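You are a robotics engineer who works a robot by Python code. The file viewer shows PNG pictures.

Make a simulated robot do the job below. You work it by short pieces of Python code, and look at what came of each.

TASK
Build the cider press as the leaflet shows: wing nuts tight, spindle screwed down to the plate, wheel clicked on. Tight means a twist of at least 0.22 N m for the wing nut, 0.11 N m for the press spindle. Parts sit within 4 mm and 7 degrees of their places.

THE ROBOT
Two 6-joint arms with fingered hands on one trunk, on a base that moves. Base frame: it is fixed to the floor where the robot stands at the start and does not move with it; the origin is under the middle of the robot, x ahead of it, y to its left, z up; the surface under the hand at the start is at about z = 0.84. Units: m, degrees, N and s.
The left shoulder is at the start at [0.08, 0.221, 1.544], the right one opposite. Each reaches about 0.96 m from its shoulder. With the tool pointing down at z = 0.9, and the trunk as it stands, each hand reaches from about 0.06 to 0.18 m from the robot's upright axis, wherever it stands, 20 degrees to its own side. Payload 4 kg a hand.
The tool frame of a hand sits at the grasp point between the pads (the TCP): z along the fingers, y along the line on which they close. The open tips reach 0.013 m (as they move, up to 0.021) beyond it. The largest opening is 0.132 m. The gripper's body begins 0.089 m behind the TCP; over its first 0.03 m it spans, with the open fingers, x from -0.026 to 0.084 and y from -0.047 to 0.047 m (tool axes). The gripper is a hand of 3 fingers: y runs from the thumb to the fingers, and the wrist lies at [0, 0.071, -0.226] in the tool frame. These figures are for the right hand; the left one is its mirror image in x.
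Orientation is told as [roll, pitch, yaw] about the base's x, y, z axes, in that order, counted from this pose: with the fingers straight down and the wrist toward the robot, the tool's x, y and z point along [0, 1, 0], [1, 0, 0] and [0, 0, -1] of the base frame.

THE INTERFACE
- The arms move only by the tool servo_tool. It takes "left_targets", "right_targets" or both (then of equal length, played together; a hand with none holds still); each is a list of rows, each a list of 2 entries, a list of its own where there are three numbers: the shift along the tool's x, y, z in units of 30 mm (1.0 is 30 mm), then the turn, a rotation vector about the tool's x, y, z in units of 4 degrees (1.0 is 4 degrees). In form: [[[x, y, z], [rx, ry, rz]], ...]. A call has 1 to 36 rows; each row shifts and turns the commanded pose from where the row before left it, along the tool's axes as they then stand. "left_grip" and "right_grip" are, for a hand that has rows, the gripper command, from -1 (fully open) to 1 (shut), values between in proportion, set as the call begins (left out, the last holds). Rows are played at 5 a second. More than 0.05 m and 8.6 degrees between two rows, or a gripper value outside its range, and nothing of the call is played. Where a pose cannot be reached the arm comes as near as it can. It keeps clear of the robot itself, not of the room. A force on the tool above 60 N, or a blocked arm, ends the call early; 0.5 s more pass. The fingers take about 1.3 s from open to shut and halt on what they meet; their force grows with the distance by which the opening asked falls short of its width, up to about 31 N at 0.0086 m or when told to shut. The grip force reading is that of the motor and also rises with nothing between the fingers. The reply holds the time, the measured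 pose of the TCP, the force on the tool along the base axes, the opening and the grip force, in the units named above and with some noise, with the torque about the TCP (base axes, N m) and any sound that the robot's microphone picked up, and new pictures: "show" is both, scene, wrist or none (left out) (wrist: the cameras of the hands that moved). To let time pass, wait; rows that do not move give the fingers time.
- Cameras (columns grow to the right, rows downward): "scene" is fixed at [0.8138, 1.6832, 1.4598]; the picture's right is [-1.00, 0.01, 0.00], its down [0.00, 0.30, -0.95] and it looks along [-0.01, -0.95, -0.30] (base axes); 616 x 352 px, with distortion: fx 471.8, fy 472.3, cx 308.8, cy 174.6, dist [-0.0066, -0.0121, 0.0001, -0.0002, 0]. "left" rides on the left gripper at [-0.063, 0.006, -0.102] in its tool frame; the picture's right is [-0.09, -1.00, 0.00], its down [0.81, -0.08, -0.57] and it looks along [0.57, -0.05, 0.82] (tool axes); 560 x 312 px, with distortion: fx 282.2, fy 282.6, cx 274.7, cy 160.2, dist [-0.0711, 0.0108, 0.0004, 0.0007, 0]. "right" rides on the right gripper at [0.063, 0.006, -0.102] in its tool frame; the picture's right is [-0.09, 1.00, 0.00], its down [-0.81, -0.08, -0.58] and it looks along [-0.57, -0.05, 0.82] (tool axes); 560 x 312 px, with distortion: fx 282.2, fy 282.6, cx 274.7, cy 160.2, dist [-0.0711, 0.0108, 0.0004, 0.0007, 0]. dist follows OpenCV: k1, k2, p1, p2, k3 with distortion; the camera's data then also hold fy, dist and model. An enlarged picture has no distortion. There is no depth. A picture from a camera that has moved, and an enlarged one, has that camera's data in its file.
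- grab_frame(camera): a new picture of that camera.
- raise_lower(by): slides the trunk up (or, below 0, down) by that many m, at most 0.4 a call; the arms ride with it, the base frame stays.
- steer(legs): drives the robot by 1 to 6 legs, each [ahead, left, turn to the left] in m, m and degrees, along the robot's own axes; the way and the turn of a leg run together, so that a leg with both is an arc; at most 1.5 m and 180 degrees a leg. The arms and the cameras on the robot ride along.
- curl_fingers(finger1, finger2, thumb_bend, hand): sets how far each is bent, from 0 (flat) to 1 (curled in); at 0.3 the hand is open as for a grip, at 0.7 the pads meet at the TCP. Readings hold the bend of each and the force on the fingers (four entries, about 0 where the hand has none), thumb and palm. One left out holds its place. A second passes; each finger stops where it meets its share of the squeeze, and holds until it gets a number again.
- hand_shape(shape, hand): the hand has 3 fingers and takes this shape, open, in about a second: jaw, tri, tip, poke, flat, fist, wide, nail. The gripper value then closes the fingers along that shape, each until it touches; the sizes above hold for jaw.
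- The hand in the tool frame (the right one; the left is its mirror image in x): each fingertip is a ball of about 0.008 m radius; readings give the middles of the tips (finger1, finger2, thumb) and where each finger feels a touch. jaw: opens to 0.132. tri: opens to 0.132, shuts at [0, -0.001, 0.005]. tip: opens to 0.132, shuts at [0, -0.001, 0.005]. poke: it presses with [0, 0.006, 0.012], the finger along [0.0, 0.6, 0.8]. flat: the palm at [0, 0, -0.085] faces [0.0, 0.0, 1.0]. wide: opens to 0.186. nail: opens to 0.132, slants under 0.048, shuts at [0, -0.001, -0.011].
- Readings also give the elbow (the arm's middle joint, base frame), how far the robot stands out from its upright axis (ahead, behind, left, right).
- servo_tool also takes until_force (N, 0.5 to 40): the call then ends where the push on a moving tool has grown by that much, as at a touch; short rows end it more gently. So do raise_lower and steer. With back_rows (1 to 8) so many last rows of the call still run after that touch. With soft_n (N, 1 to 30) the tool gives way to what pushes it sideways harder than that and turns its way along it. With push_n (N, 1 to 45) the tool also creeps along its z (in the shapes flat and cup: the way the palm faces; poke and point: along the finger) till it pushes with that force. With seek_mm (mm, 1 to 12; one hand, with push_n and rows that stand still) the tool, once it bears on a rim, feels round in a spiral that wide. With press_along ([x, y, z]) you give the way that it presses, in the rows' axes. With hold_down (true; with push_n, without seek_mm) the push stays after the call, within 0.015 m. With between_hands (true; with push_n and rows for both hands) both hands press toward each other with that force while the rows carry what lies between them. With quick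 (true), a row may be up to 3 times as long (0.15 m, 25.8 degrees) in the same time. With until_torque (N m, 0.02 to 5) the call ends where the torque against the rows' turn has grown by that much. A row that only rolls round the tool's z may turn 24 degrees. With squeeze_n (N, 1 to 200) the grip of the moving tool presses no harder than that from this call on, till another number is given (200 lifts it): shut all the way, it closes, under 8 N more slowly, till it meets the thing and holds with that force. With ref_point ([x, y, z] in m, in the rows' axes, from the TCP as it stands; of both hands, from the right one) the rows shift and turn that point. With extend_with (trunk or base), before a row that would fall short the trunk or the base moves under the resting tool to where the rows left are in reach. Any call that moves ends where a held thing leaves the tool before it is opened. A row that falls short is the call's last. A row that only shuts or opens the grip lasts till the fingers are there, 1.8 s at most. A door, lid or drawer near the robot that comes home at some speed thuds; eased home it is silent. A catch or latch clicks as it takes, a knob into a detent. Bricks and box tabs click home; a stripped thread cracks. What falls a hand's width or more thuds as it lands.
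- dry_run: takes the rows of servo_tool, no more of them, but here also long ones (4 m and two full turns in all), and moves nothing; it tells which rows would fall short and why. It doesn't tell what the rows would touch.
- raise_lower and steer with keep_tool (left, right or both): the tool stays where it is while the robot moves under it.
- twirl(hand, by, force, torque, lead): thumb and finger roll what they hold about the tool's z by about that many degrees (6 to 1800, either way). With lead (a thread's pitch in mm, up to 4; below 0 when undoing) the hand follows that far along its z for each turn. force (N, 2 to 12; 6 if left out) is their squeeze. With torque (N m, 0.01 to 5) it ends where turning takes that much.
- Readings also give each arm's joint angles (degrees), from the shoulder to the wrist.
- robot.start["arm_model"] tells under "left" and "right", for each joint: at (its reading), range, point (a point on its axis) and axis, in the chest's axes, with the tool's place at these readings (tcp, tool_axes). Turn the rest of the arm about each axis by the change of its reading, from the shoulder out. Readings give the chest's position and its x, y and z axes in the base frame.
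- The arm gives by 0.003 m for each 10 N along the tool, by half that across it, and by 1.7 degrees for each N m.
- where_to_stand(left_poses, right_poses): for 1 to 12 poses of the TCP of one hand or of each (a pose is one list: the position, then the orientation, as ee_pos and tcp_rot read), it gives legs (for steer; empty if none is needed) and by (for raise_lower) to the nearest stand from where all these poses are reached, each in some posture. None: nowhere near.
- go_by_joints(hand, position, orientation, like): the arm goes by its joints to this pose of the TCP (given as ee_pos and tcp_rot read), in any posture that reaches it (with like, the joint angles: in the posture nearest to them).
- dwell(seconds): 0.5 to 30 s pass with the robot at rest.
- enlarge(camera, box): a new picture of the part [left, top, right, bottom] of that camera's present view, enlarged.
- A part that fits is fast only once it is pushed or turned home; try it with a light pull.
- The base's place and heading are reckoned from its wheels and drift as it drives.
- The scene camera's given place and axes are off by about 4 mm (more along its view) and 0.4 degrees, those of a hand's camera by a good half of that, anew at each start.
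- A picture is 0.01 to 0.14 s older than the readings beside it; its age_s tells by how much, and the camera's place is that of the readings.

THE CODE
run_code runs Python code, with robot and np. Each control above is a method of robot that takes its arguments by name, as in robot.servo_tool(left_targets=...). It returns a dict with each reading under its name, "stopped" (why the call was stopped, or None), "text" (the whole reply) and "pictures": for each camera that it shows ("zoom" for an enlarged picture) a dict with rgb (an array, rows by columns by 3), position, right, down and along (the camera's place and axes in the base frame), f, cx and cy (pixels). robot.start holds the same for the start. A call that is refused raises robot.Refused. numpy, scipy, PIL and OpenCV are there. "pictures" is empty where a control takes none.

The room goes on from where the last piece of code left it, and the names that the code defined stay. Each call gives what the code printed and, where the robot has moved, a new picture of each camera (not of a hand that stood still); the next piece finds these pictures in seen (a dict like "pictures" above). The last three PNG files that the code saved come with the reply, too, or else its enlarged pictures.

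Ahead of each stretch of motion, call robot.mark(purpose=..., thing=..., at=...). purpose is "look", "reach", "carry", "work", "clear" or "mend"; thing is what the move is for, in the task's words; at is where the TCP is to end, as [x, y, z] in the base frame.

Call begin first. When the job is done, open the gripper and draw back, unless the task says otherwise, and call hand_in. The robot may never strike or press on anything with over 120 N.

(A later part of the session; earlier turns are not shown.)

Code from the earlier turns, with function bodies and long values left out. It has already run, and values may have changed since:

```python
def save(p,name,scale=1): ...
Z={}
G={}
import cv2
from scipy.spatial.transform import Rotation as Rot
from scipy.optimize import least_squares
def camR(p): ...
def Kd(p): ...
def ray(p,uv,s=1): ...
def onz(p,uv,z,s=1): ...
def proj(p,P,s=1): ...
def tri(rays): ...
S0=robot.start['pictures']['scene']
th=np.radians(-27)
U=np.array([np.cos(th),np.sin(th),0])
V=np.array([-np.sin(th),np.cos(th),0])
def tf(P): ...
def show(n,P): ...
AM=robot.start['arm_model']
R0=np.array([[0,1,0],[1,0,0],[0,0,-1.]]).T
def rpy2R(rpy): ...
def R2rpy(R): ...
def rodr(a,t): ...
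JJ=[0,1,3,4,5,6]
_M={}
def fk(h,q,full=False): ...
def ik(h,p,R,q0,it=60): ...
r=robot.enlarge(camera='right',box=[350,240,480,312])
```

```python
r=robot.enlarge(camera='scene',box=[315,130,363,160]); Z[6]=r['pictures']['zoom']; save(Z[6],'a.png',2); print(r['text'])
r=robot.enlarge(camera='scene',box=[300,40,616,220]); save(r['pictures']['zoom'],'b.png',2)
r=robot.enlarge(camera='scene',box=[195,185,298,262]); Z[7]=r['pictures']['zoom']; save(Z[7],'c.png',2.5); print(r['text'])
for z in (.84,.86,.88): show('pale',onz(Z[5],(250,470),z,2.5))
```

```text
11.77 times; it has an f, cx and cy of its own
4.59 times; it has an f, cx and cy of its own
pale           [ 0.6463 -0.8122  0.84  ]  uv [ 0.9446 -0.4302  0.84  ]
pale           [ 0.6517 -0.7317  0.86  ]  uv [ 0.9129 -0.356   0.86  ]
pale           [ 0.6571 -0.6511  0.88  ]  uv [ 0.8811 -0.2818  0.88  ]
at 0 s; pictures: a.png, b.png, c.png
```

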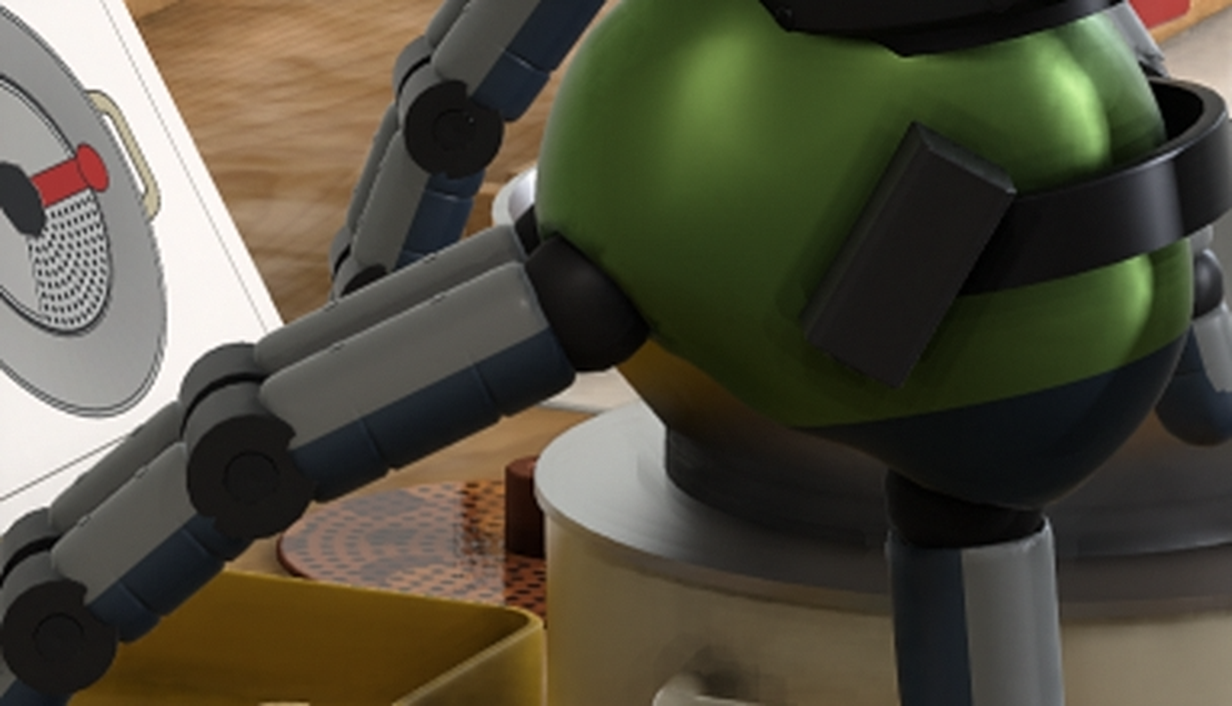

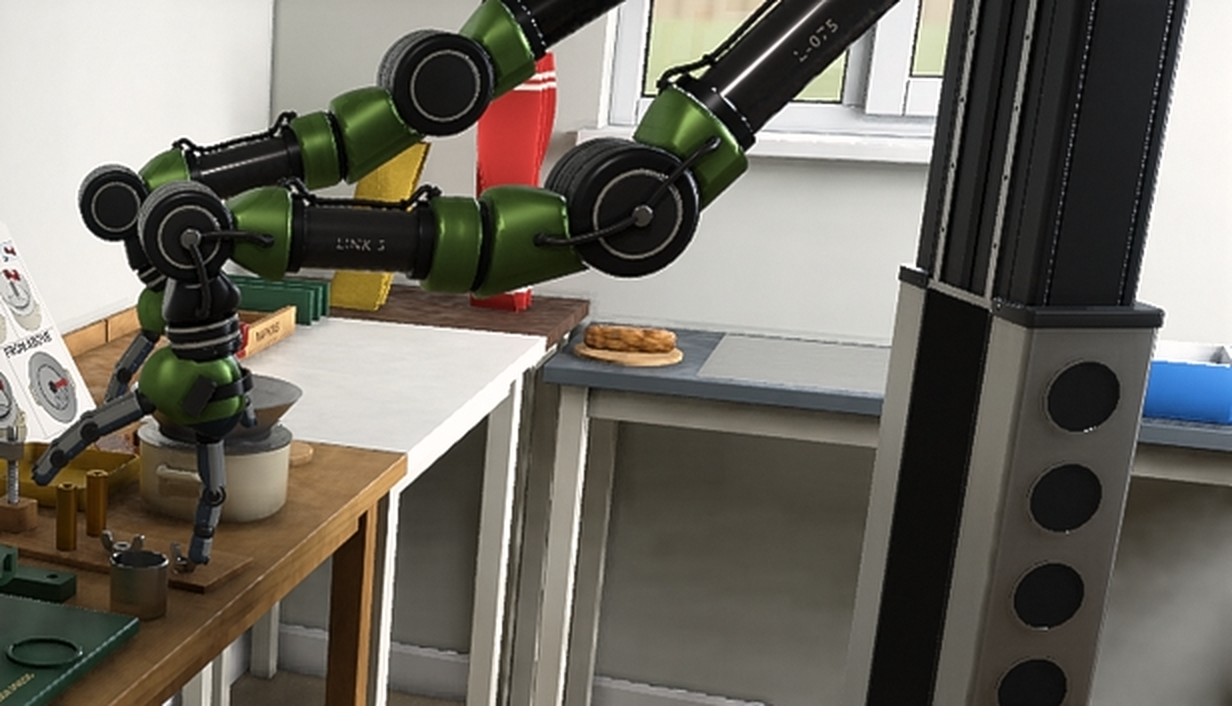

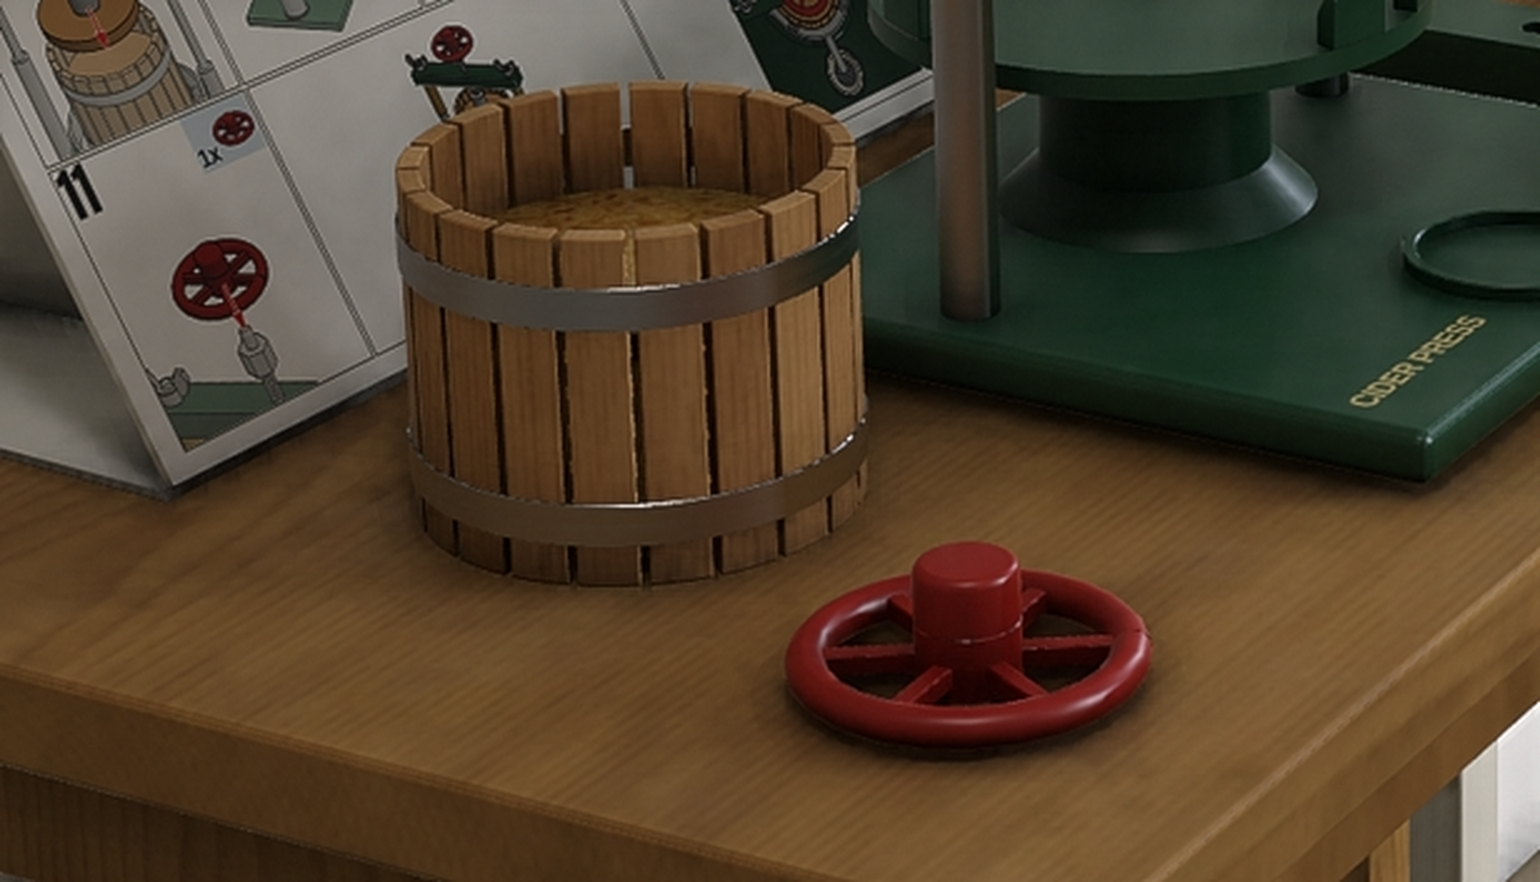

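```python
def ony(p,uv,P,s=1):
    # point of the ray nearest to the vertical through P
    o,v=ray(p,uv,s); t=((np.array(P[:2])-o[:2])@v[:2])/(v[:2]@v[:2]); return o+t*v
pL=(0.9572,0.1904);pR=(0.8573,-0.0058);pC=(np.array(pL)+pR)/2
show('postL top',ony(Z[2],(178,108),pL,2.5));show('thread end',ony(Z[2],(180,180),pL,2.5));show('postL sh',ony(Z[2],(192,592),pL,2.5));show('postR sh',ony(Z[2],(662,362),pR,2.5))
show('  l',ony(Z[2],(158,180),pL,2.5));show('  r',ony(Z[2],(202,180),pL,2.5));show('  l',ony(Z[2],(152,592),pL,2.5));show('  r',ony(Z[2],(233,592),pL,2.5))
show('plat L',ony(Z[4],(226,200),pC,2.5));show('plat R',ony(Z[4],(967,200),pC,2.5))
def fitcircle(obs,c0,r0,fix=None):
    # obs: list of (pic,scale,pts); horizontal circle
    def res(x):
        c=x[:3].copy()
        if fix is not None: c[2]=fix
        out=[]
        for p,s,pts in obs:
            t=np.linspace(0,2*np.pi,721); uv=proj(p,c+x[3]*np.c_[np.cos(t),np.sin(t),0*t],s)
            for q in pts:
                d=np.linalg.norm(uv-q,axis=1); i=min(max(d.argmin(),1),719)
                tg=uv[i+1]-uv[i-1]; tg/=np.linalg.norm(tg); out.append(((q-uv[i])@np.array([tg[1],-tg[0]]))/s)
        if fix is not None: out.append((x[2]-fix)*1e3)
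        return np.array(out)
    o=least_squares(res,np.r_[c0,r0],x_scale=1e-3,diff_step=1e-5); return o.x,np.sqrt(np.mean(o.fun**2))
print('basket bottom',fitcircle([(Z[7],2.5,[(412,505),(458,558),(575,584),(640,586),(718,578),(830,532),(868,490)])],(1.03,.28,.84),.055,.84))
bk=(1.04,.275)
show('basket top L',ony(Z[7],(397,160),bk,2.5));show('basket top R',ony(Z[7],(857,150),bk,2.5))
print('wheel',fitcircle([(Z[7],2.5,[(786,670),(1152,645),(970,745)])],(.94,.4,.845),.04,.845))
wk=(0.9384,0.4051)
show('wheel top L',ony(Z[7],(914,565),wk,2.5));show('wheel top R',ony(Z[7],(1020,565),wk,2.5))
sp=(0.8242,-0.2453)
for n,uv in dict(top=(796,278),hexTopL=(749,332),hexTopR=(843,330),hexBot=(796,402),thrL=(777,500),thrR=(818,500),blk=(797,570)).items(): show(n,ony(Z[2],uv,sp,2.5))
sl=(0.7659,-0.1715)
for n,uv in dict(L=(968,508),R=(1046,508),hl=(988,508),hr=(1027,508),bot=(1006,746)).items(): show('sleeveB '+n,ony(Z[2],uv,sl,2.5))
sl=(0.7325,-0.2185)
for n,uv in dict(L=(1083,457),R=(1160,457),bot=(1120,692)).items(): show('sleeveA '+n,ony(Z[2],uv,sl,2.5))
```

```text
postL top      [0.9564 0.1903 1.12  ]  uv [0.7658 0.6038 1.12  ]
thread end     [0.9565 0.1903 1.104 ]  uv [0.7658 0.6038 1.104 ]
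postL sh       [0.9566 0.1903 1.0107]  uv [0.7659 0.6039 1.0107]
postR sh       [ 0.8574 -0.0058  1.0109]  uv [0.7665 0.3841 1.0109]
  l            [0.9612 0.1908 1.1042]  uv [0.7698 0.6064 1.1042]
  r            [0.9518 0.1899 1.1039]  uv [0.7618 0.6013 1.1039]
  l            [0.9653 0.1912 1.011 ]  uv [0.7733 0.6086 1.011 ]
  r            [0.9476 0.1895 1.0104]  uv [0.7583 0.5991 1.0104]
plat L         [0.9937 0.1021 0.9337]  uv [0.839  0.5421 0.9337]
plat R         [0.8188 0.092  0.9299]  uv [0.6878 0.4537 0.9299]
basket bottom (array([1.0431, 0.2758, 0.84  , 0.0637]), np.float64(0.5401623478749498))
basket top L   [1.1037 0.2882 0.9441]  uv [0.8525 0.7579 0.9441]
basket top R   [0.9799 0.2679 0.9393]  uv [0.7514 0.6836 0.9393]
wheel (array([0.9399, 0.3982, 0.845 , 0.0478]), np.float64(2.9644954132153035e-12))
wheel top L    [0.9529 0.4067 0.8767]  uv [0.6644 0.7949 0.8767]
wheel top R    [0.9258 0.404  0.8754]  uv [0.6415 0.7803 0.8754]
top            [ 0.8256 -0.2453  0.9717]  uv [0.847  0.1563 0.9717]
hexTopL        [ 0.8389 -0.2451  0.956 ]  uv [0.8587 0.1625 0.956 ]
hexTopR        [ 0.8124 -0.2453  0.9565]  uv [0.8352 0.1503 0.9565]
hexBot         [ 0.8257 -0.2453  0.9355]  uv [0.8471 0.1563 0.9355]
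thrL           [ 0.8312 -0.2452  0.9067]  uv [0.852  0.1589 0.9067]
thrR           [ 0.8196 -0.2453  0.9066]  uv [0.8416 0.1535 0.9066]
blk            [ 0.8256 -0.2453  0.8859]  uv [0.847  0.1563 0.8859]
sleeveB L      [ 0.7783 -0.1717  0.9254]  uv [0.7714 0.2003 0.9254]
sleeveB R      [ 0.757  -0.1712  0.9255]  uv [0.7522 0.1911 0.9255]
sleeveB hl     [ 0.7728 -0.1717  0.9254]  uv [0.7665 0.1979 0.9254]
sleeveB hr     [ 0.7622 -0.1714  0.9254]  uv [0.7569 0.1933 0.9254]
sleeveB bot    [ 0.7675 -0.1715  0.8569]  uv [0.7618 0.1956 0.8569]
sleeveA L      [ 0.7452 -0.219   0.9266]  uv [0.7634 0.1432 0.9266]
sleeveA R      [ 0.7237 -0.2181  0.9268]  uv [0.7438 0.1342 0.9268]
sleeveA bot    [ 0.7342 -0.2186  0.8576]  uv [0.7534 0.1386 0.8576]
at 0 s; pictures: none, as the robot has not moved
```

```python
def ikall(h,p,R):
    best=[]
    for j5,j6,j7 in [(0,-60,0),(40,-80,90),(-40,-80,-90),(40,-80,-90),(-40,-80,90),(0,-50,150),(0,-50,-150),(140,70,0),(-140,70,0),(140,70,90),(-140,70,-90),(140,70,-90),(-140,70,90)]:
        q,e=ik(h,p,R,[0,40,0,50,j5,j6,j7],40)
        if e<1e-3 and not any(np.abs(q-b).max()<3 for b in best): best.append(q)
    return best
h='right'
for dz in (-0.67,-0.55,-0.45,-0.38):
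  print('dz',dz)
  for d in (0.35,0.45,0.55,0.65,0.72):
    row=''
    for yaw in range(-180,180,20):
        b=ikall(h,np.array([0.074+d,-0.221,dz]),rpy2R([0,0,yaw]))
        row+= ('N' if any(q[5]<0 for q in b) else '.')+('F' if any(q[5]>0 for q in b) else '.')+' '
    print(d,row)
for yaw in (-150,-120,-90,-60,60,90,120,150): print(yaw,ikall(h,np.array([0.6,-0.221,-.6]),rpy2R([0,0,yaw])))
```

```text
dz -0.67
0.35 .. NF NF NF NF NF NF .. .. .. .. .. NF NF NF NF NF NF 
0.45 .. NF NF NF NF NF NF NF N. N. N. NF NF NF NF NF NF NF 
0.55 .. NF NF NF NF NF .. .. .. .. .. .. .. NF NF NF NF NF 
0.65 .. .. .. .. .. .. .. .. .. .. .. .. .. .. .. .. .. .. 
0.72 .. .. .. .. .. .. .. .. .. .. .. .. .. .. .. .. .. .. 
dz -0.55
0.35 .. NF NF NF NF NF .. .. .. .. .. .. .. NF NF NF NF NF 
0.45 .. NF NF NF NF NF .. .. .. .. .. .. .. NF NF NF NF NF 
0.55 .. NF NF NF NF NF NF .. .. .. .. .. NF NF NF NF NF NF 
0.65 .. NF NF NF NF .. .. .. .. .. .. .. .. .. NF NF NF NF 
0.72 .. .. .. .. .. .. .. .. .. .. .. .. .. .. .. .. .. .. 
dz -0.45
0.35 .. N. NF NF .F .. .. .. .. .. .. .. .. .. NF NF NF N. 
0.45 .. N. NF NF NF .. .. .. .. .. .. .. .. .. NF NF NF N. 
0.55 .. N. NF NF NF NF .. .. .. .. .. .. .. NF NF NF NF N. 
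0.65 .. N. NF NF NF NF .. .. .. .. .. .. .. NF NF NF NF N. 
0.72 .. NF NF .. .. .. .. .. .. .. .. .. .. .. .. .. NF NF 
dz -0.38
0.35 .. NF NF NF .. .. .. .. .. .. .. .. .. .. .. NF NF NF 
0.45 .. N. NF NF .. .. .. .. .. .. .. .. .. .. .. NF NF N. 
0.55 .. N. NF NF NF .. .. .. .. .. .. .. .. .. NF NF NF N. 
0.65 .. N. NF NF NF NF .. .. .. .. .. .. .. NF NF NF NF N. 
0.72 .. N. NF NF .. .. .. .. .. .. .. .. .. .. .. NF NF N. 
-150 [array([  4.3719,  12.9388,   0.    ,  80.1105,  24.5157, -60.9174, 139.8302]), array([   4.3687,   12.9551,    0.    ,   80.072 , -155.4849,   60.898 ,  -40.1727])]
-120 [array([  7.151 ,  17.6915,   0.    ,  73.4647,  37.4764, -76.6301, 108.744 ]), array([   7.1437,   17.711 ,    0.    ,   73.4172, -142.5236,   76.606 ,  -71.2645])]
-90 [array([  7.6994,  24.2707,   0.    ,  63.5993,  39.6237, -93.462 ,  82.8541]), array([   7.6901,   24.2935,    0.    ,   63.5399, -140.3789,   93.4306,  -97.1595])]
-60 [array([   6.2667,   31.3578,    0.    ,   52.1282,   32.8098, -107.083 ,   56.9707]), array([   6.2585,   31.3916,    0.    ,   52.0388, -147.1987,  107.0365, -123.0517])]
60 [array([  -6.2293,   31.3902,    0.    ,   52.0715,  -32.8179, -107.0468,  -57.0026]), array([ -6.2172,  31.4236,   0.    ,  51.987 , 147.1861, 107.002 , 123.0183])]
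90 [array([ -7.6698,  24.304 ,   0.    ,  63.545 , -39.6254, -93.4317, -82.8779]), array([ -7.6568,  24.3262,   0.    ,  63.4913, 140.3732,  93.402 ,  97.1346])]
120 [array([  -7.132 ,   17.7193,    0.    ,   73.4224,  -37.4758,  -76.6113, -108.7654]), array([ -7.1206,  17.7383,   0.    ,  73.3801, 142.5206,  76.5886,  71.243 ])]
150 [array([  -4.3631,   12.955 ,    0.    ,   80.0871,  -24.5152,  -60.91  , -139.8503]), array([ -4.3549,  12.9709,   0.    ,  80.0521, 155.4818,  60.8915,  40.1538])]
at 0 s; pictures: none, as the robot has not moved
```

```python
from scipy.spatial.transform import Slerp
def onv(p,uv,vv,s=1):
    o,v=ray(p,uv,s); return o+v*(vv-o@V)/(v@V)
show('leaf TL',onv(S0,(154,143),0.779))
show('leaf TR',onz(S0,(238,121),onv(S0,(154,143),0.779)[2]))
show('leaf2 TL',onv(S0,(259,108),0.032)); show('leaf2 TR',onz(S0,(300,97),onv(S0,(259,108),0.032)[2]))
show('mill rim R',ony(Z[5],(867,370),(0.587,-0.42),2.5)); show('crank',ony(Z[5],(645,105),(0.55,-0.42),2.5))
ST=dict(robot.start)
def upd(r):
    for k,v in r.items():
        if k not in('pictures','text'): ST[k]=v
    return r
def pose(h): return np.array(ST[h+'_ee_pos'],float),rpy2R(ST[h+'_tcp_rot'])
def chest():
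    C=np.array(ST['chest axes'],float).T; u,s,vt=np.linalg.svd(C); return np.array(ST['chest position'],float),u@vt
def torows(P0,Q0,poses):
    rows=[]
    for P,Q in poses:
        rows.append([(Q0.T@(P-P0)/0.03).tolist(),(np.degrees(Rot.from_matrix(Q0.T@Q).as_rotvec())/4).tolist()]); P0,Q0=P,Q
    return rows
def resample(dense,v=0.04,w=7.0,ease=3,vs=None):
    # dense list of (P,Q) -> rows spaced by at most v m and w deg, eased at both ends
    Ps=np.array([d[0] for d in dense]); Rs=Rot.from_matrix(np.array([d[1] for d in dense]))
    dl=np.linalg.norm(np.diff(Ps,axis=0),axis=1); da=np.degrees((Rs[:-1].inv()*Rs[1:]).magnitude())
    vv=v if vs is None else np.array(vs)[1:]
    s=np.r_[0,np.cumsum(np.maximum(np.maximum(dl/vv,da/w),1e-9))]; L=s[-1]
    n=max(1,int(np.ceil(L)))
    while True:
        k=np.arange(n); sp=np.minimum(1,np.minimum((k+1)/ease,(n-k)/ease))
        if sp.sum()>=L: break
        n+=1
    t=np.cumsum(sp)/sp.sum()*L; t[-1]=L; t=np.minimum(t,L)
    Rr=Slerp(s,Rs)(t).as_matrix()
    return [(np.array([np.interp(x,s,Ps[:,i]) for i in range(3)]),Rr[j]) for j,x in enumerate(t)]
def jpath(h,qs,n=40,ch=None):
    c,C=ch or chest(); out=[]
    for a,b in zip(qs[:-1],qs[1:]):
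        for t in np.linspace(0,1,n,endpoint=False):
            P,Q=fk(h,np.array(a)*(1-t)+np.array(b)*t); out.append((c+C@P,C@Q))
    P,Q=fk(h,qs[-1]); out.append((c+C@P,C@Q)); return out
def solve(h,P,Q,q0=None,ch=None):
    c,C=ch or chest()
    return ik(h,C.T@(P-c),C.T@Q,ST[h+'_joint angles'] if q0 is None else q0)
def uvz(u,v,z): return u*U+v*V+np.array([0,0,z])
def down(yaw): return rpy2R([0,0,yaw])
# planned stand
CH1=(uvz(0.305,0.32,1.5452),Rot.from_euler('z',-27,degrees=True).as_matrix())
for z in (1.0,1.05,1.1):
  for yaw in (120,140,160):
    q,e=solve('right',uvz(0.63,0.28,z),down(yaw-27),[-30,0,0,90,-40,-90,-90],CH1); print(z,yaw,q,round(e,4))
def lookat(h,cam,tgt,roll):
    # tool pose whose camera stands at cam and looks at tgt
    sgn=1 if h=='right' else -1
    a=tgt-cam;a/=np.linalg.norm(a); r=np.cross(a,[0,0,1.]);r/=np.linalg.norm(r); d=np.cross(a,r)
    Cw=np.c_[r,d,a]@Rot.from_euler('z',roll,degrees=True).as_matrix()
    Q=Cw@CT[h][1].T; return cam-Q@CT[h][0],Q
CT={}
for h in('left','right'):
    P,Q=pose(h); CT[h]=(Q.T@(G[h]['position']-P),Q.T@camR(G[h])); print(h,CT[h])
```

```text
leaf TL        [1.2993 0.2123 1.1066]  uv [1.0613 0.779  1.1066]
leaf TR        [ 1.0814 -0.1553  1.1066]  uv [1.034  0.3526 1.1066]
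leaf2 TL       [ 1.0303 -0.4891  1.103 ]  uv [1.1401 0.032  1.103 ]
leaf2 TR       [ 0.8451 -0.8464  1.103 ]  uv [ 1.1373 -0.3705  1.103 ]
mill rim R     [ 0.4868 -0.4043  0.9722]  uv [ 0.6173 -0.1392  0.9722]
crank          [ 0.5551 -0.4206  1.0506]  uv [ 0.6855 -0.1228  1.0506]
1.0 120 [ -48.4905   -8.238     0.      113.8745  -41.6298 -113.8887  -86.2718] 0.0
1.0 140 [ -49.1928  -11.9823    0.      117.3186  -40.7825 -101.3141 -100.6646] 0.0
1.0 160 [ -48.2421  -15.763     0.      120.5216  -36.5227  -88.1207 -116.0776] 0.0001
1.05 120 [ -48.5684   -6.3075    0.      120.6951  -44.699  -115.      -92.9349] 0.0345
1.05 140 [ -49.1651  -10.1051    0.      124.1963  -42.293  -107.8569 -106.6817] 0.0
1.05 160 [ -48.2087  -13.9196    0.      127.5428  -36.6666  -95.2239 -121.3853] 0.0
1.1 120 [ -48.9817   -2.8491    0.      126.7194  -49.3745 -115.     -100.9768] 0.0782
1.1 140 [ -49.1395   -6.8928    0.      130.1753  -44.7459 -114.5147 -113.484 ] 0.0
1.1 160 [ -48.1809  -10.6571    0.      133.7068  -37.5574 -102.7325 -127.1595] 0.0
left (array([-0.0646,  0.0063, -0.1027]), array([[-0.0931,  0.8127,  0.5752],
       [-0.9957, -0.0764, -0.0532],
       [ 0.0007, -0.5777,  0.8163]]))
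right (array([ 0.0632,  0.0049, -0.1016]), array([[-0.0922, -0.8155, -0.5713],
       [ 0.9957, -0.0751, -0.0536],
       [ 0.0008, -0.5738,  0.819 ]]))
at 0 s; pictures: none, as the robot has not moved
```

```python
CH1=(uvz(0.285,0.32,1.5452),Rot.from_euler('z',-27,degrees=True).as_matrix())
def margin(h,q):
    rg=_M[h][5]; return min(min(q[j]-rg[j,0],rg[j,1]-q[j]) for j in JJ)
for cam in [(0.47,0.62,1.22),(0.45,0.66,1.18),(0.50,0.60,1.18),(0.47,0.70,1.2)]:
  for roll in (-60,-30,0,30,60):
    P,Q=lookat('left',uvz(*cam),uvz(0.77,0.47,0.96),roll)
    q,e=solve('left',P,Q,[0,-10,0,110,30,-80,60],CH1)
    if e<1e-3: print(cam,roll,q.round(0),round(margin('left',q)),tf(P).round(3),P.round(3),R2rpy(Q).round(0))
```

```text
at 0 s; pictures: none, as the robot has not moved
```

```python
rng=np.random.default_rng(0)
def campose(h,P,Q): return P+Q@CT[h][0],Q@CT[h][1]
res=[]
tg=uvz(0.77,0.47,0.96); rg=_M['left'][5]
for i in range(30000):
    q=np.array([rng.uniform(-40,80),rng.uniform(-50,30),0,rng.uniform(60,140),rng.uniform(-60,60),rng.uniform(-108,-20),rng.uniform(0,150)])
    P,Q=fk('left',q); P=CH1[0]+CH1[1]@P; Q=CH1[1]@Q
    if P[0]>0.79 or P[2]<1.03 or P[2]>1.25 or P@U>0.62: continue
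    c,Cw=campose('left',P,Q); d=Cw.T@(tg-c)
    if d[2]>0 and abs(d[0]/d[2])<0.25 and -0.35<d[1]/d[2]<0.1: res.append((q,P,Q,c,d))
for q,P,Q,c,d in res[:25]: print(q.round(0),tf(P).round(2),P.round(2),R2rpy(Q).round(0),tf(c).round(2),d.round(2))
```

```text
[-31. -48.   0. 138.   6. -66.  26.] [0.59 0.43 1.06] [0.73 0.11 1.06] [-30. -57.  -7.] [0.5  0.39 1.14] [-0.02 -0.05  0.32]
[  10.  -37.    0.  139.   29. -101.    1.] [0.61 0.47 1.07] [0.76 0.14 1.07] [-36. -36.   0.] [0.55 0.45 1.17] [-0.05 -0.08  0.29]
[ 77. -44.   0. 137.  56. -78. 148.] [0.54 0.59 1.06] [0.75 0.28 1.06] [  37.    6. -171.] [0.46 0.68 1.1 ] [ 0.09 -0.04  0.39]
[-39. -48.   0. 125. -18. -38.  35.] [0.62 0.43 1.05] [0.74 0.1  1.05] [-34. -80. -10.] [0.5  0.4  1.08] [ 0.05 -0.01  0.3 ]
at 0 s; pictures: none, as the robot has not moved
```

```python
def handpts(h,w=0.132):
    s=1 if h=='right' else -1; y=w/2+0.008; pts=[]
    for x,sy in((0.012,1),(-0.012,1),(0,-1)):
        for t in (0,.25,.5,.75,1):
            pts.append([x,sy*((1-t)*y+t*0.03+0.012*np.sin(np.pi*t)),0.005-0.1*t,0.010+0.003*t])
    pts+= [[0,0,-0.125,0.045],[s*0.063,0.006,-0.105,0.022],[0,0.026,-0.172,0.042],[0,0.071,-0.226,0.05]]
    return np.array(pts)
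OB={ # name: ('cyl',u,v,r,ztop) or ('box',u0,u1,v0,v1,ztop)
 'table':('box',0.56,1.2,-1.5,0.89,0.84),'base':('box',0.60,0.87,0.365,0.63,0.865),
 'postL':('cyl',0.766,0.604,0.009,1.12),'postR':('cyl',0.766,0.384,0.009,1.12),'plat':('cyl',0.766,0.494,0.088,0.945),
 'basket':('cyl',0.804,0.719,0.065,0.942),'mill':('cyl',0.713,-0.105,0.105,0.975),'crank':('cyl',0.713,-0.105,0.07,1.07),
 'spindle':('cyl',0.847,0.156,0.014,0.972),'slA':('cyl',0.753,0.138,0.011,0.927),'slB':('cyl',0.762,0.196,0.011,0.927),
 'cup':('cyl',0.635,0.30,0.029,0.897),'wheel':('cyl',0.657,0.782,0.048,0.877),
 'leaf1':('leaf',0.92,1.06,0.35,0.78,1.107),'leaf2':('leaf',0.996,1.14,-0.37,0.035,1.105)}
def obdist(p,o):
    if o[0]=='cyl': dh=np.hypot(p[:,0]-o[1],p[:,1]-o[2])-o[3]; dz=p[:,2]-o[4]
    elif o[0]=='box':
        du=np.maximum(o[1]-p[:,0],p[:,0]-o[2]);dv=np.maximum(o[3]-p[:,1],p[:,1]-o[4])
        dh=np.where((du>0)&(dv>0),np.hypot(du,dv),np.maximum(du,dv)); dz=p[:,2]-o[5]
    else:
        a=np.array([o[1],0.84]);b=np.array([o[2],o[5]]);t=np.clip(((p[:,[0,2]]-a)@(b-a))/((b-a)@(b-a)),0,1)
        d=np.linalg.norm(p[:,[0,2]]-(a+t[:,None]*(b-a)),axis=1); dv=np.maximum(0,np.maximum(o[3]-p[:,1],p[:,1]-o[4])); return np.hypot(d,dv)
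    return np.where((dh>0)&(dz>0),np.hypot(dh,dz),np.maximum(dh,dz))
def check(h,poses,w=0.132,ch=None,q0=None,verbose=True,extra=None,skip=()):
    c,C=ch or chest(); q=np.array(ST[h+'_joint angles'] if q0 is None else q0,float); hp=handpts(h,w); best={}; worst=0; mm=999; jump=0
    if extra is not None: hp=np.vstack([hp,extra])
    for i,(P,Q) in enumerate(poses):
        qn,e=solve(h,P,Q,q,(c,C)); jump=max(jump,np.abs(qn-q).max()); q=qn; worst=max(worst,e); mm=min(mm,margin(h,q))
        _,_,jp,_=fk(h,q,True); jp=jp@C.T+c
        arm=[np.r_[jp[2]*(1-t)+jp[4]*t,0.05] for t in np.linspace(0,1,8)]
        pts=np.vstack([np.c_[hp[:,:3]@Q.T+P,hp[:,3]],arm]); p=np.c_[pts[:,:3]@U,pts[:,:3]@V,pts[:,2]]
        for n,o in OB.items():
            if n in skip: continue
            d=(obdist(p,o)-pts[:,3]).min()
            if d<best.get(n,(9,))[0]: best[n]=(round(float(d),3),i)
    if verbose: print(h,len(poses),'rows; ik err %.4f margin %.0f jump %.0f'%(worst,mm,jump),'q',q.round(0),sorted(best.items(),key=lambda x:x[1][0])[:5])
    return q
qR,e=solve('right',uvz(0.62,0.27,1.06),down(152-27),[-30,0,0,90,-40,-90,-90],CH1); print(qR,e)
qL,e=solve('left',uvz(0.77,0.76,1.13),down(172-27),[20,0,0,90,-20,-70,-130],CH1); print(qL,e)
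q0R=np.array(ST['right_joint angles']);q0L=np.array(ST['left_joint angles'])
qRm=np.array([-5,36,0,62,-5,-108,-10.])
def smoothq(qs,n=80):
    qs=np.array(qs,float); from math import comb
    k=len(qs)-1
    return [sum(comb(k,i)*t**i*(1-t)**(k-i)*qs[i] for i in range(k+1)) for t in np.linspace(0,1,n)]
dR=jpath('right',smoothq([q0R,qRm,qR]),1); dL=jpath('left',smoothq([q0L,[5,22,0,80,0,-100,-5],qL]),1)
pR_=resample(dR,w=8); pL_=resample(dL,w=8)
check('right',pR_);check('left',pL_)
for P,Q in pR_[::3]: print(P,R2rpy(Q).round(0))
print()
for P,Q in pL_[::3]: print(P,R2rpy(Q).round(0))
rR=torows(*dR[0],pR_); rL=torows(*dL[0],pL_)
zero=[[0,0,0],[0,0,0]]
n=max(len(rR),len(rL)); rR+=[zero]*(n-len(rR)); rL+=[zero]*(n-len(rL))
print(robot.dry_run(left_targets=rL,right_targets=rR)['text'])
```

```text
[ -45.9609  -11.9779    0.      127.6252  -38.6989 -100.0336 -118.4791] 5.03022316190989e-07
[  33.5761   14.6348    0.      112.1826   25.2127  -94.434  -172.    ] 0.21983175948785383
right 23 rows; ik err 0.0026 margin 0 jump 7 q [ -46.  -12.    0.  128.  -39. -100. -118.] [('slA', (0.05, 0)), ('slB', (0.061, 1)), ('spindle', (0.074, 1)), ('mill', (0.092, 0)), ('crank', (0.107, 0))]
left 23 rows; ik err 0.0001 margin 0 jump 9 q [  34.   15.    0.  112.   25.  -94. -172.] [('plat', (0.125, 0)), ('table', (0.145, 0)), ('base', (0.15, 0)), ('postL', (0.152, 0)), ('postR', (0.212, 0))]
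[ 0.6516 -0.2091  0.9894] [ 0. -2.  1.]
[ 0.6784 -0.1607  0.9939] [  1. -16.  17.]
[ 0.6591 -0.0971  0.9982] [ -2. -23.  40.]
[ 0.6094 -0.044   1.0027] [ -7. -25.  64.]
[ 0.5421 -0.0106  1.0085] [-11. -22.  88.]
[ 0.4683 -0.001   1.0177] [-11. -15. 111.]
[ 0.3977 -0.0155  1.0332] [ -8.  -8. 132.]
[ 0.3443 -0.046   1.0553] [ -1.  -1. 150.]

[0.7213 0.2273 1.018 ] [ -1. -31.  -1.]
[0.7121 0.2425 1.0448] [ -4. -42. -16.]
[0.691  0.2489 1.0791] [  2. -50. -41.]
[0.6581 0.2587 1.1088] [ 17. -52. -73.]
[0.6181 0.2764 1.1299] [  31.  -46. -104.]
[0.5774 0.3038 1.1422] [  36.  -34. -126.]
[0.5413 0.3411 1.1487] [  33.  -20. -143.]
[0.516  0.3813 1.1538] [  26.   -8. -157.]
every row is in reach
left fingertips at the last pose, as now bent (base frame): [[0.445, 0.368, 1.152], [0.454, 0.348, 1.162], [0.586, 0.413, 1.14]]
right fingertips at the last pose, as now bent (base frame): [[0.269, -0.026, 1.053], [0.28, -0.005, 1.053], [0.406, -0.086, 1.054]]
at 0 s; pictures: scene
```

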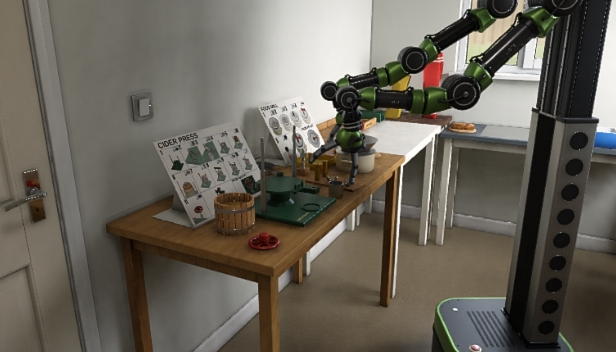

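```python
qL,e=solve('left',uvz(0.76,0.76,1.14),down(-125-27),[20,0,0,90,20,-70,-130],CH1); print(qL,e)
dL=jpath('left',smoothq([q0L,[5,22,0,80,0,-100,-5],qL]),1)
dR=jpath('right',smoothq([q0R,[-2,33,0,70,-5,-112,-10.],qR]),1)
pR_=resample(dR,w=8); pL_=resample(dL,w=8)
check('right',pR_);check('left',pL_)
rR=torows(*dR[0],pR_); rL=torows(*dL[0],pL_)
n=max(len(rR),len(rL)); rR+=[zero]*(n-len(rR)); rL+=[zero]*(n-len(rL))
d=robot.dry_run(left_targets=rL,right_targets=rR); print(d['text'])
def brief(r,hs=('left','right')):
    print('t',r.get('clock'),'stopped',r.get('stopped'))
    for h in hs:
        print(' ',h,'uv',tf(np.array(r[h+'_ee_pos'])),'xyz',r[h+'_ee_pos'],'rot',r[h+'_tcp_rot'],'F',r[h+'_contact_force'],'M',r[h+'_moment'],'w',r[h+'_width'],'gf',r[h+'_finger_force'],'q',r[h+'_joint angles'])
    ex=[l for l in r['text'].split('\n') if not l.startswith(('left_','right_','clock','trunk travel','robot x','stands out','chest'))]
    if ex: print('  ',ex)
if 'every row' in d['text']:
    robot.mark(purpose='reach',thing='cup',at=pR_[-1][0].tolist())
    r=upd(robot.servo_tool(left_targets=rL,right_targets=rR)); brief(r); print(r['text'])
```

```text
[  24.1544    9.8986    0.      118.2653  -19.3355  -92.4255 -156.3214] 3.5361470059684505e-06
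right 23 rows; ik err 0.0045 margin 0 jump 8 q [ -46.  -12.    0.  128.  -39. -100. -118.] [('slA', (0.051, 0)), ('slB', (0.063, 0)), ('spindle', (0.072, 1)), ('mill', (0.09, 0)), ('crank', (0.106, 0))]
left 20 rows; ik err 0.0001 margin 11 jump 9 q [  24.   10.    0.  118.  -19.  -92. -156.] [('plat', (0.126, 0)), ('table', (0.145, 0)), ('base', (0.15, 0)), ('postL', (0.153, 0)), ('basket', (0.212, 0))]
every row is in reach
left fingertips at the last pose, as now bent (base frame): [[0.43, 0.386, 1.131], [0.45, 0.373, 1.131], [0.525, 0.502, 1.132]]
right fingertips at the last pose, as now bent (base frame): [[0.269, -0.026, 1.053], [0.28, -0.005, 1.053], [0.406, -0.085, 1.053]]
t 5.8 stopped None
  left uv [0.2306 0.6121 1.1363] xyz [0.4834, 0.4407, 1.1363] rot [-0.4, -0.1, -125.1] F [0.0, 0.4, -0.2] M [-0.01, -0.02, -0.03] w 0.1318 gf 0.1 q [23.9, 10.1, 0.0, 118.1, -19.6, -92.5, -156.3]
  right uv [0.3243 0.1103 1.0581] xyz [0.339, -0.0489, 1.0581] rot [0.1, -0.2, 152.1] F [0.5, -0.1, -0.1] M [-0.02, -0.01, 0.02] w 0.1321 gf 0.1 q [-46.1, -12.0, 0.0, 127.9, -38.7, -100.1, -118.6]
   ["left joints allow a turn about the tool's z of: [10.0, -50.0]", "right joints allow a turn about the tool's z of: [20.0, -50.0]"]
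clock: 5.8
left_ee_pos: [0.4834, 0.4407, 1.1363]
left_tcp_rot: [-0.4, -0.1, -125.1]
left_contact_force: [0.0, 0.4, -0.2]
left_moment: [-0.01, -0.02, -0.03]
left_width: 0.1318
left_finger_force: 0.1
left_shape: jaw
left_bend: [0.3, 0.3, 0.3]
left_finger forces: [0.1, 0.1, 0.0, 0.0, 0.0, 0.0]
left_fingertips: [[-0.0121, 0.0741, 0.0057], [0.0118, 0.074, 0.005], [0.0001, -0.0749, 0.0043]]
left_joint angles: [23.9, 10.1, 0.0, 118.1, -19.6, -92.5, -156.3]
left_elbow: [0.1736, 0.2632, 1.1815]
right_ee_pos: [0.339, -0.0489, 1.0581]
right_tcp_rot: [0.1, -0.2, 152.1]
right_contact_force: [0.5, -0.1, -0.1]
right_moment: [-0.02, -0.01, 0.02]
right_width: 0.1321
right_finger_force: 0.1
right_shape: jaw
right_bend: [0.3, 0.3, 0.3]
right_finger forces: [0.0, 0.0, 0.1, 0.1, 0.0, 0.0]
right_fingertips: [[0.0122, 0.0743, 0.0053], [-0.0112, 0.0739, 0.0054], [0.0002, -0.0747, 0.004]]
right_joint angles: [-46.1, -12.0, 0.0, 127.9, -38.7, -100.1, -118.6]
right_elbow: [0.0519, -0.2505, 1.1682]
left joints allow a turn about the tool's z of: [10.0, -50.0]
right joints allow a turn about the tool's z of: [20.0, -50.0]
trunk travel left (down, up): [-0.797, 0.043]
robot x, y, heading: [-0.001, -0.0015, -0.1]
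stands out: [0.54, 0.29, 0.516, 0.331]
chest position: [0.0022, 0.0013, 1.5442]
chest axes: [[1.0, 0.0, -0.0016], [0.0, 1.0, -0.0007], [0.0016, 0.0007, 1.0]]
at 6 s; pictures: scene, right, left
```

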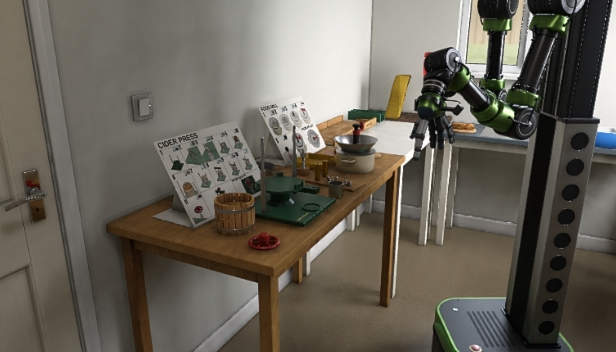

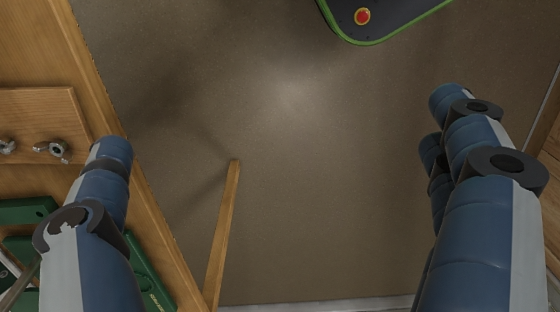

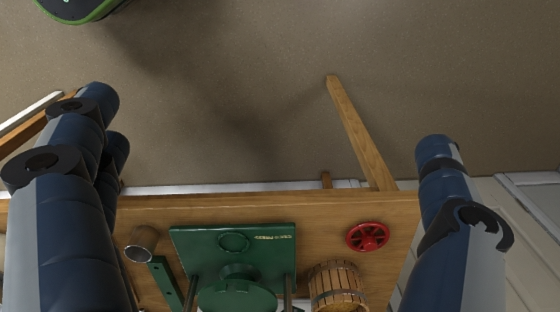

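```python
def zoom(c,box,name=None,s=2.5):
    r=robot.enlarge(camera=c,box=[int(b) for b in box]); p=r['pictures']['zoom']
    if name: save(p,name,s)
    return p
def grab(c,name=None,s=2.5):
    r=robot.grab_frame(camera=c); p=r['pictures'][c]
    if name: save(p,name,s)
    return p
Z[8]=zoom('scene',[300,115,403,174],'a.png')
Z[9]=zoom('scene',[280,150,383,209],'b.png')
Z[10]=zoom('left',[110,195,400,312],'c.png')
G['l1']=grab('left');G['r1']=grab('right')
```

```text
at 6 s; pictures: a.png, b.png, c.png
```

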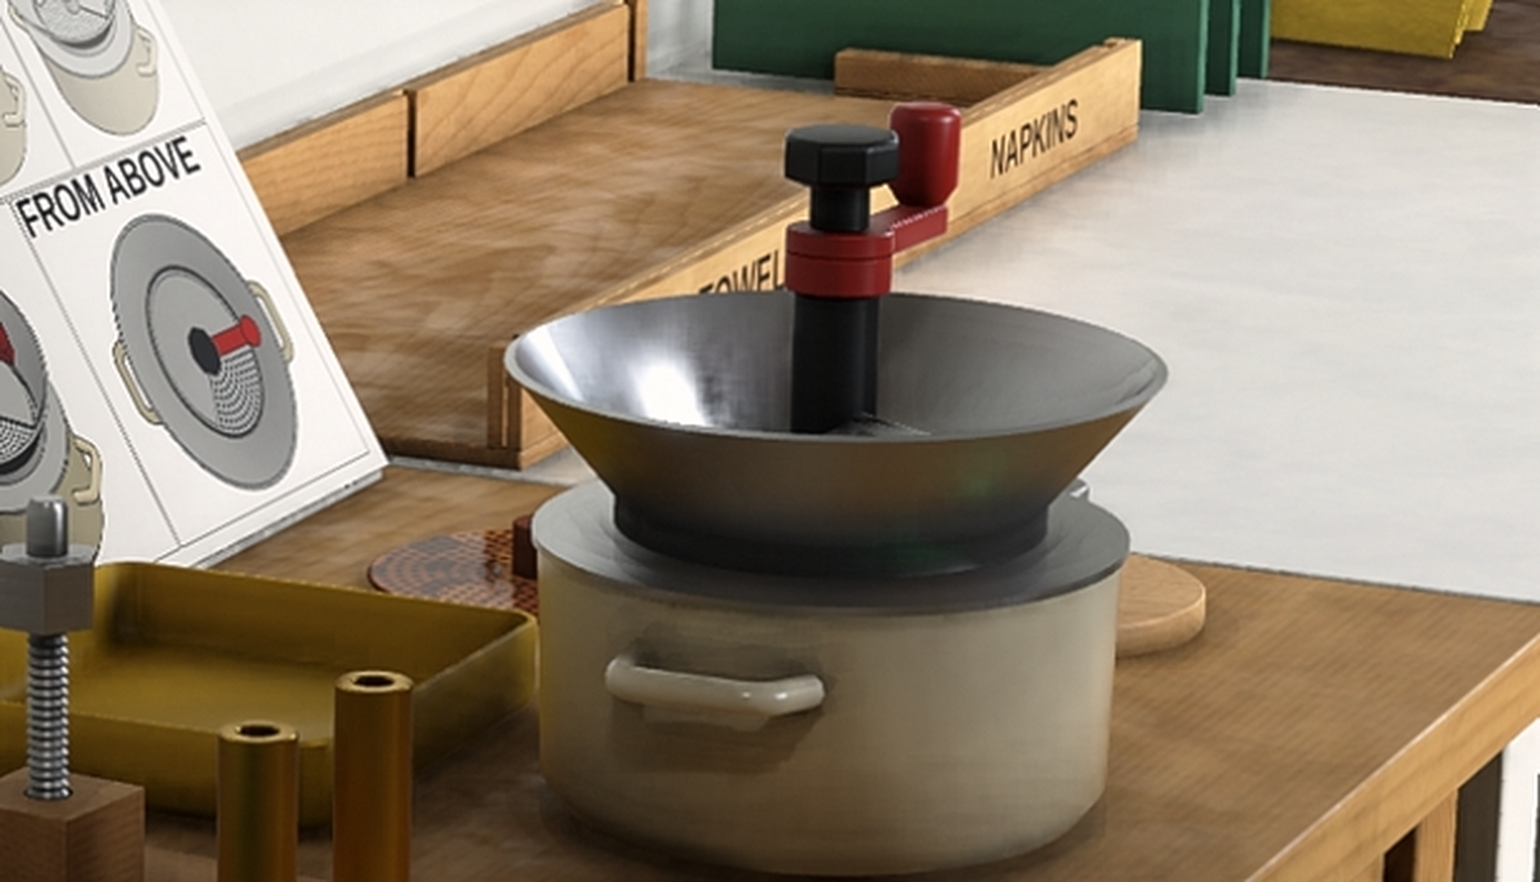

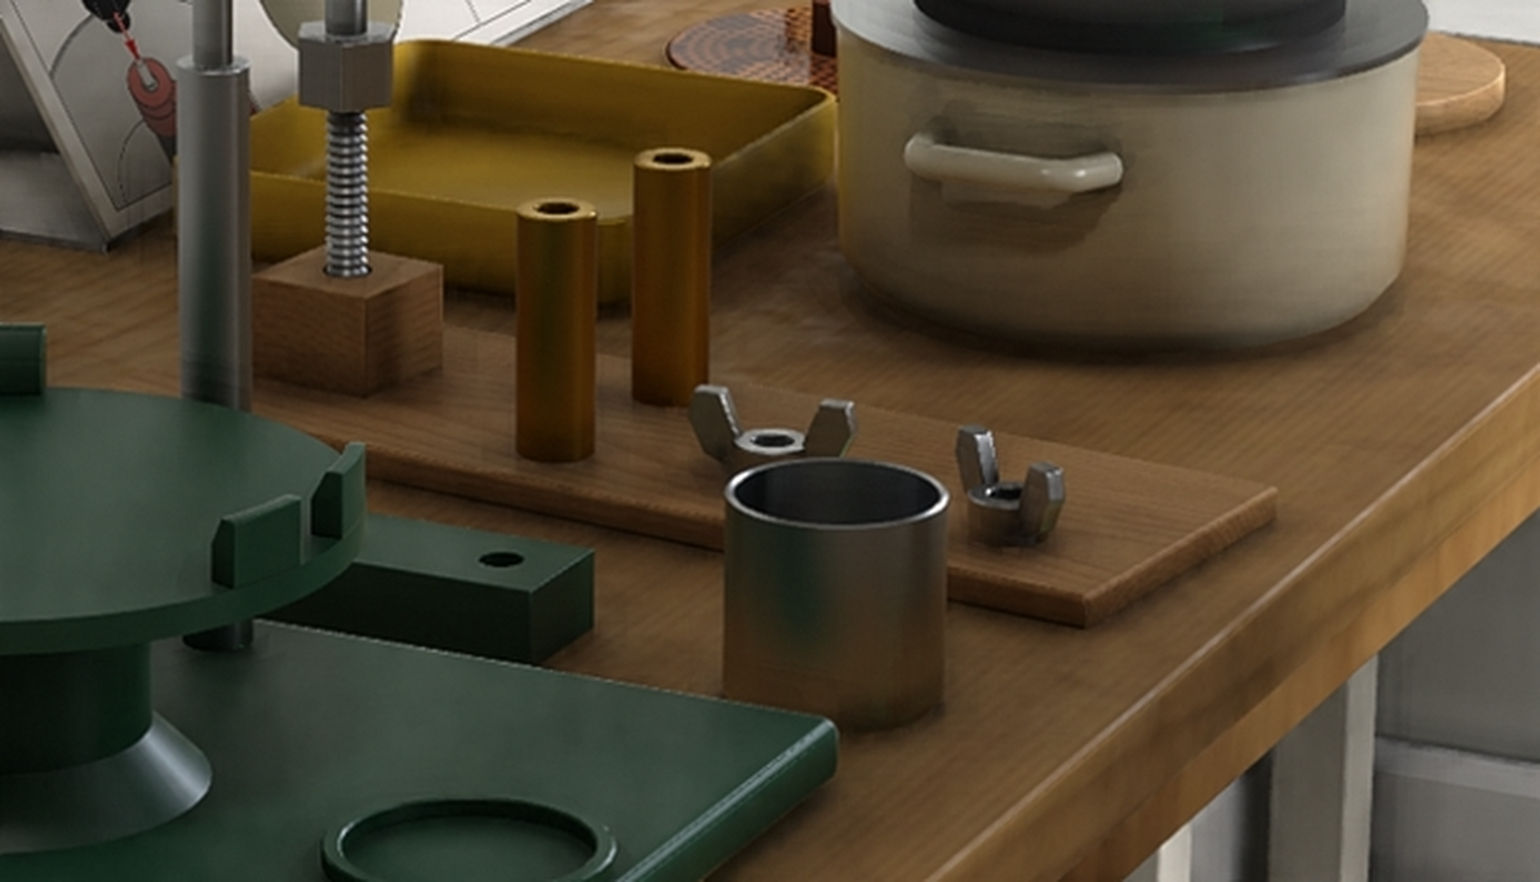

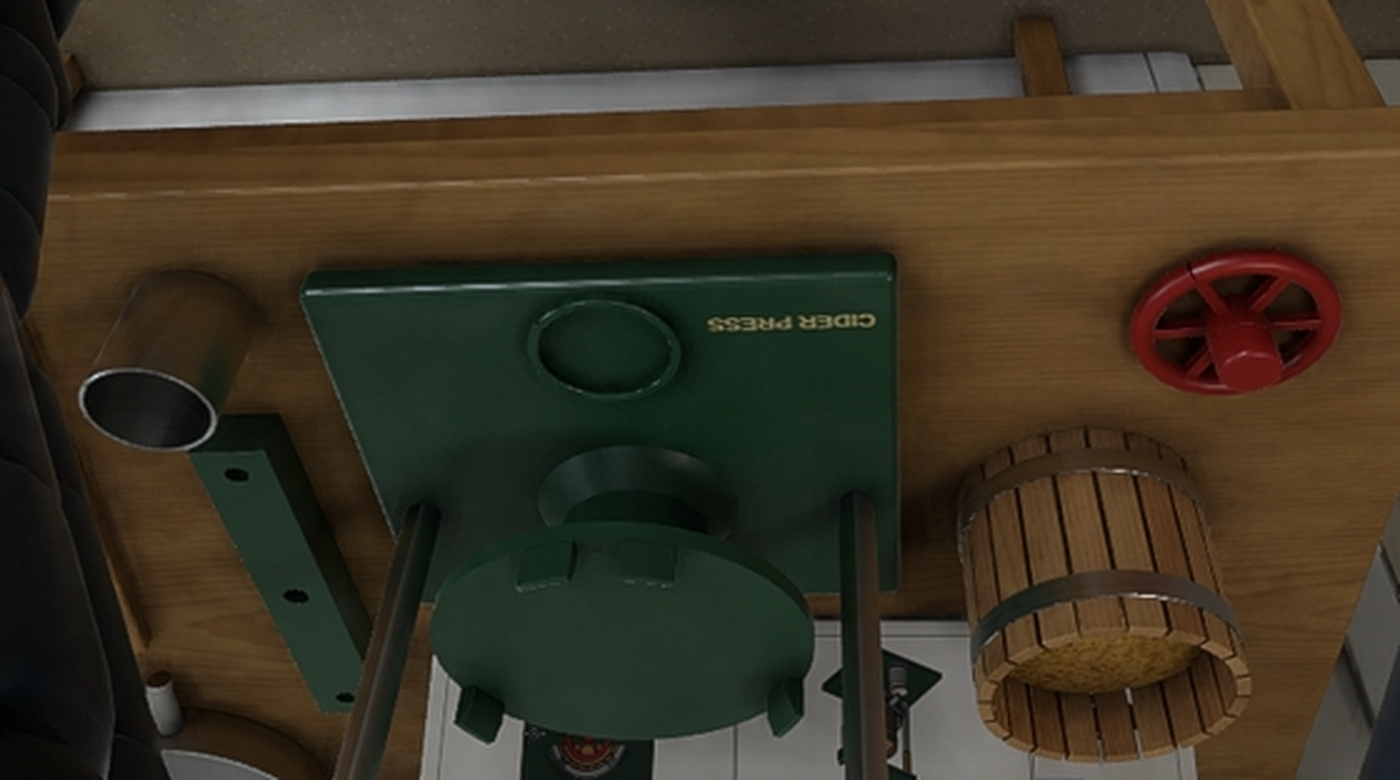

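```python
show('cup top',tri([ray(Z[9],(837,494),2.5),ray(Z[10],(148,409),2.5)])[0])
show('ring',tri([ray(Z[4],(1068,548),2.5),ray(Z[10],(604,349),2.5)])[0])
show('beam h1',tri([ray(Z[9],(501,559),2.5),ray(Z[10],(236,475),2.5)])[0])
show('beam h2',onz(Z[10],(295,596),0.862,2.5));show('beam h3',onz(Z[10],(344,698),0.862,2.5))
show('spout tip',onz(Z[10],(159,679),0.85,2.5))
D=uvz(0.285,0.32,0)[:2]-np.array(ST['robot x, y, heading'][:2]); dth=np.radians(-27-ST['robot x, y, heading'][2]); h0=np.radians(ST['robot x, y, heading'][2])
a=-(h0+dth/2); leg=np.array([[np.cos(a),-np.sin(a)],[np.sin(a),np.cos(a)]])@D/(np.sin(dth/2)/(dth/2))
print(leg)
robot.mark(purpose='reach',thing='cup',at=uvz(0.62,0.27,1.06).tolist())
r=upd(robot.steer(legs=[[float(leg[0]),float(leg[1]),float(np.degrees(dth))]])); brief(r); print(r['robot x, y, heading'],r['chest position'])
G['l2']=grab('left','a.png');G['r2']=grab('right','b.png')
```

```text
cup top        [0.6994 0.0023 0.8979]  uv [0.6222 0.3196 0.8979]
ring           [0.7935 0.1636 0.8658]  uv [0.6327 0.506  0.8658]
beam h1        [ 0.7831 -0.0438  0.8648]  uv [0.7176 0.3165 0.8648]
beam h2        [ 0.8757 -0.0904  0.862 ]  uv [0.8213 0.317  0.862 ]
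beam h3        [ 0.9706 -0.1392  0.862 ]  uv [0.928  0.3166 0.862 ]
spout tip      [ 0.9176 -0.2374  0.85  ]  uv [0.9254 0.2051 0.85  ]
[0.3555 0.2489]
t 8.6 stopped None
  left uv [0.7617 0.7501 1.1384] xyz [1.0192, 0.3226, 1.1384] rot [-0.3, 0.0, -152.2] F [-0.6, -0.5, -0.1] M [0.01, 0.0, -0.01] w 0.1318 gf 0.2 q [24.0, 10.0, 0.0, 118.3, -19.5, -92.5, -156.4]
  right uv [0.6169 0.261  1.0579] xyz [0.6682, -0.0475, 1.0579] rot [0.1, -0.1, 125.2] F [-0.2, 0.0, -0.5] M [-0.02, -0.02, 0.02] w 0.1321 gf 0.1 q [-46.3, -12.2, 0.0, 128.0, -38.8, -100.2, -118.6]
[0.3902, 0.1523, -27.0] [0.3914, 0.1499, 1.5447]
at 9 s; pictures: scene, right, left, a.png, b.png
```

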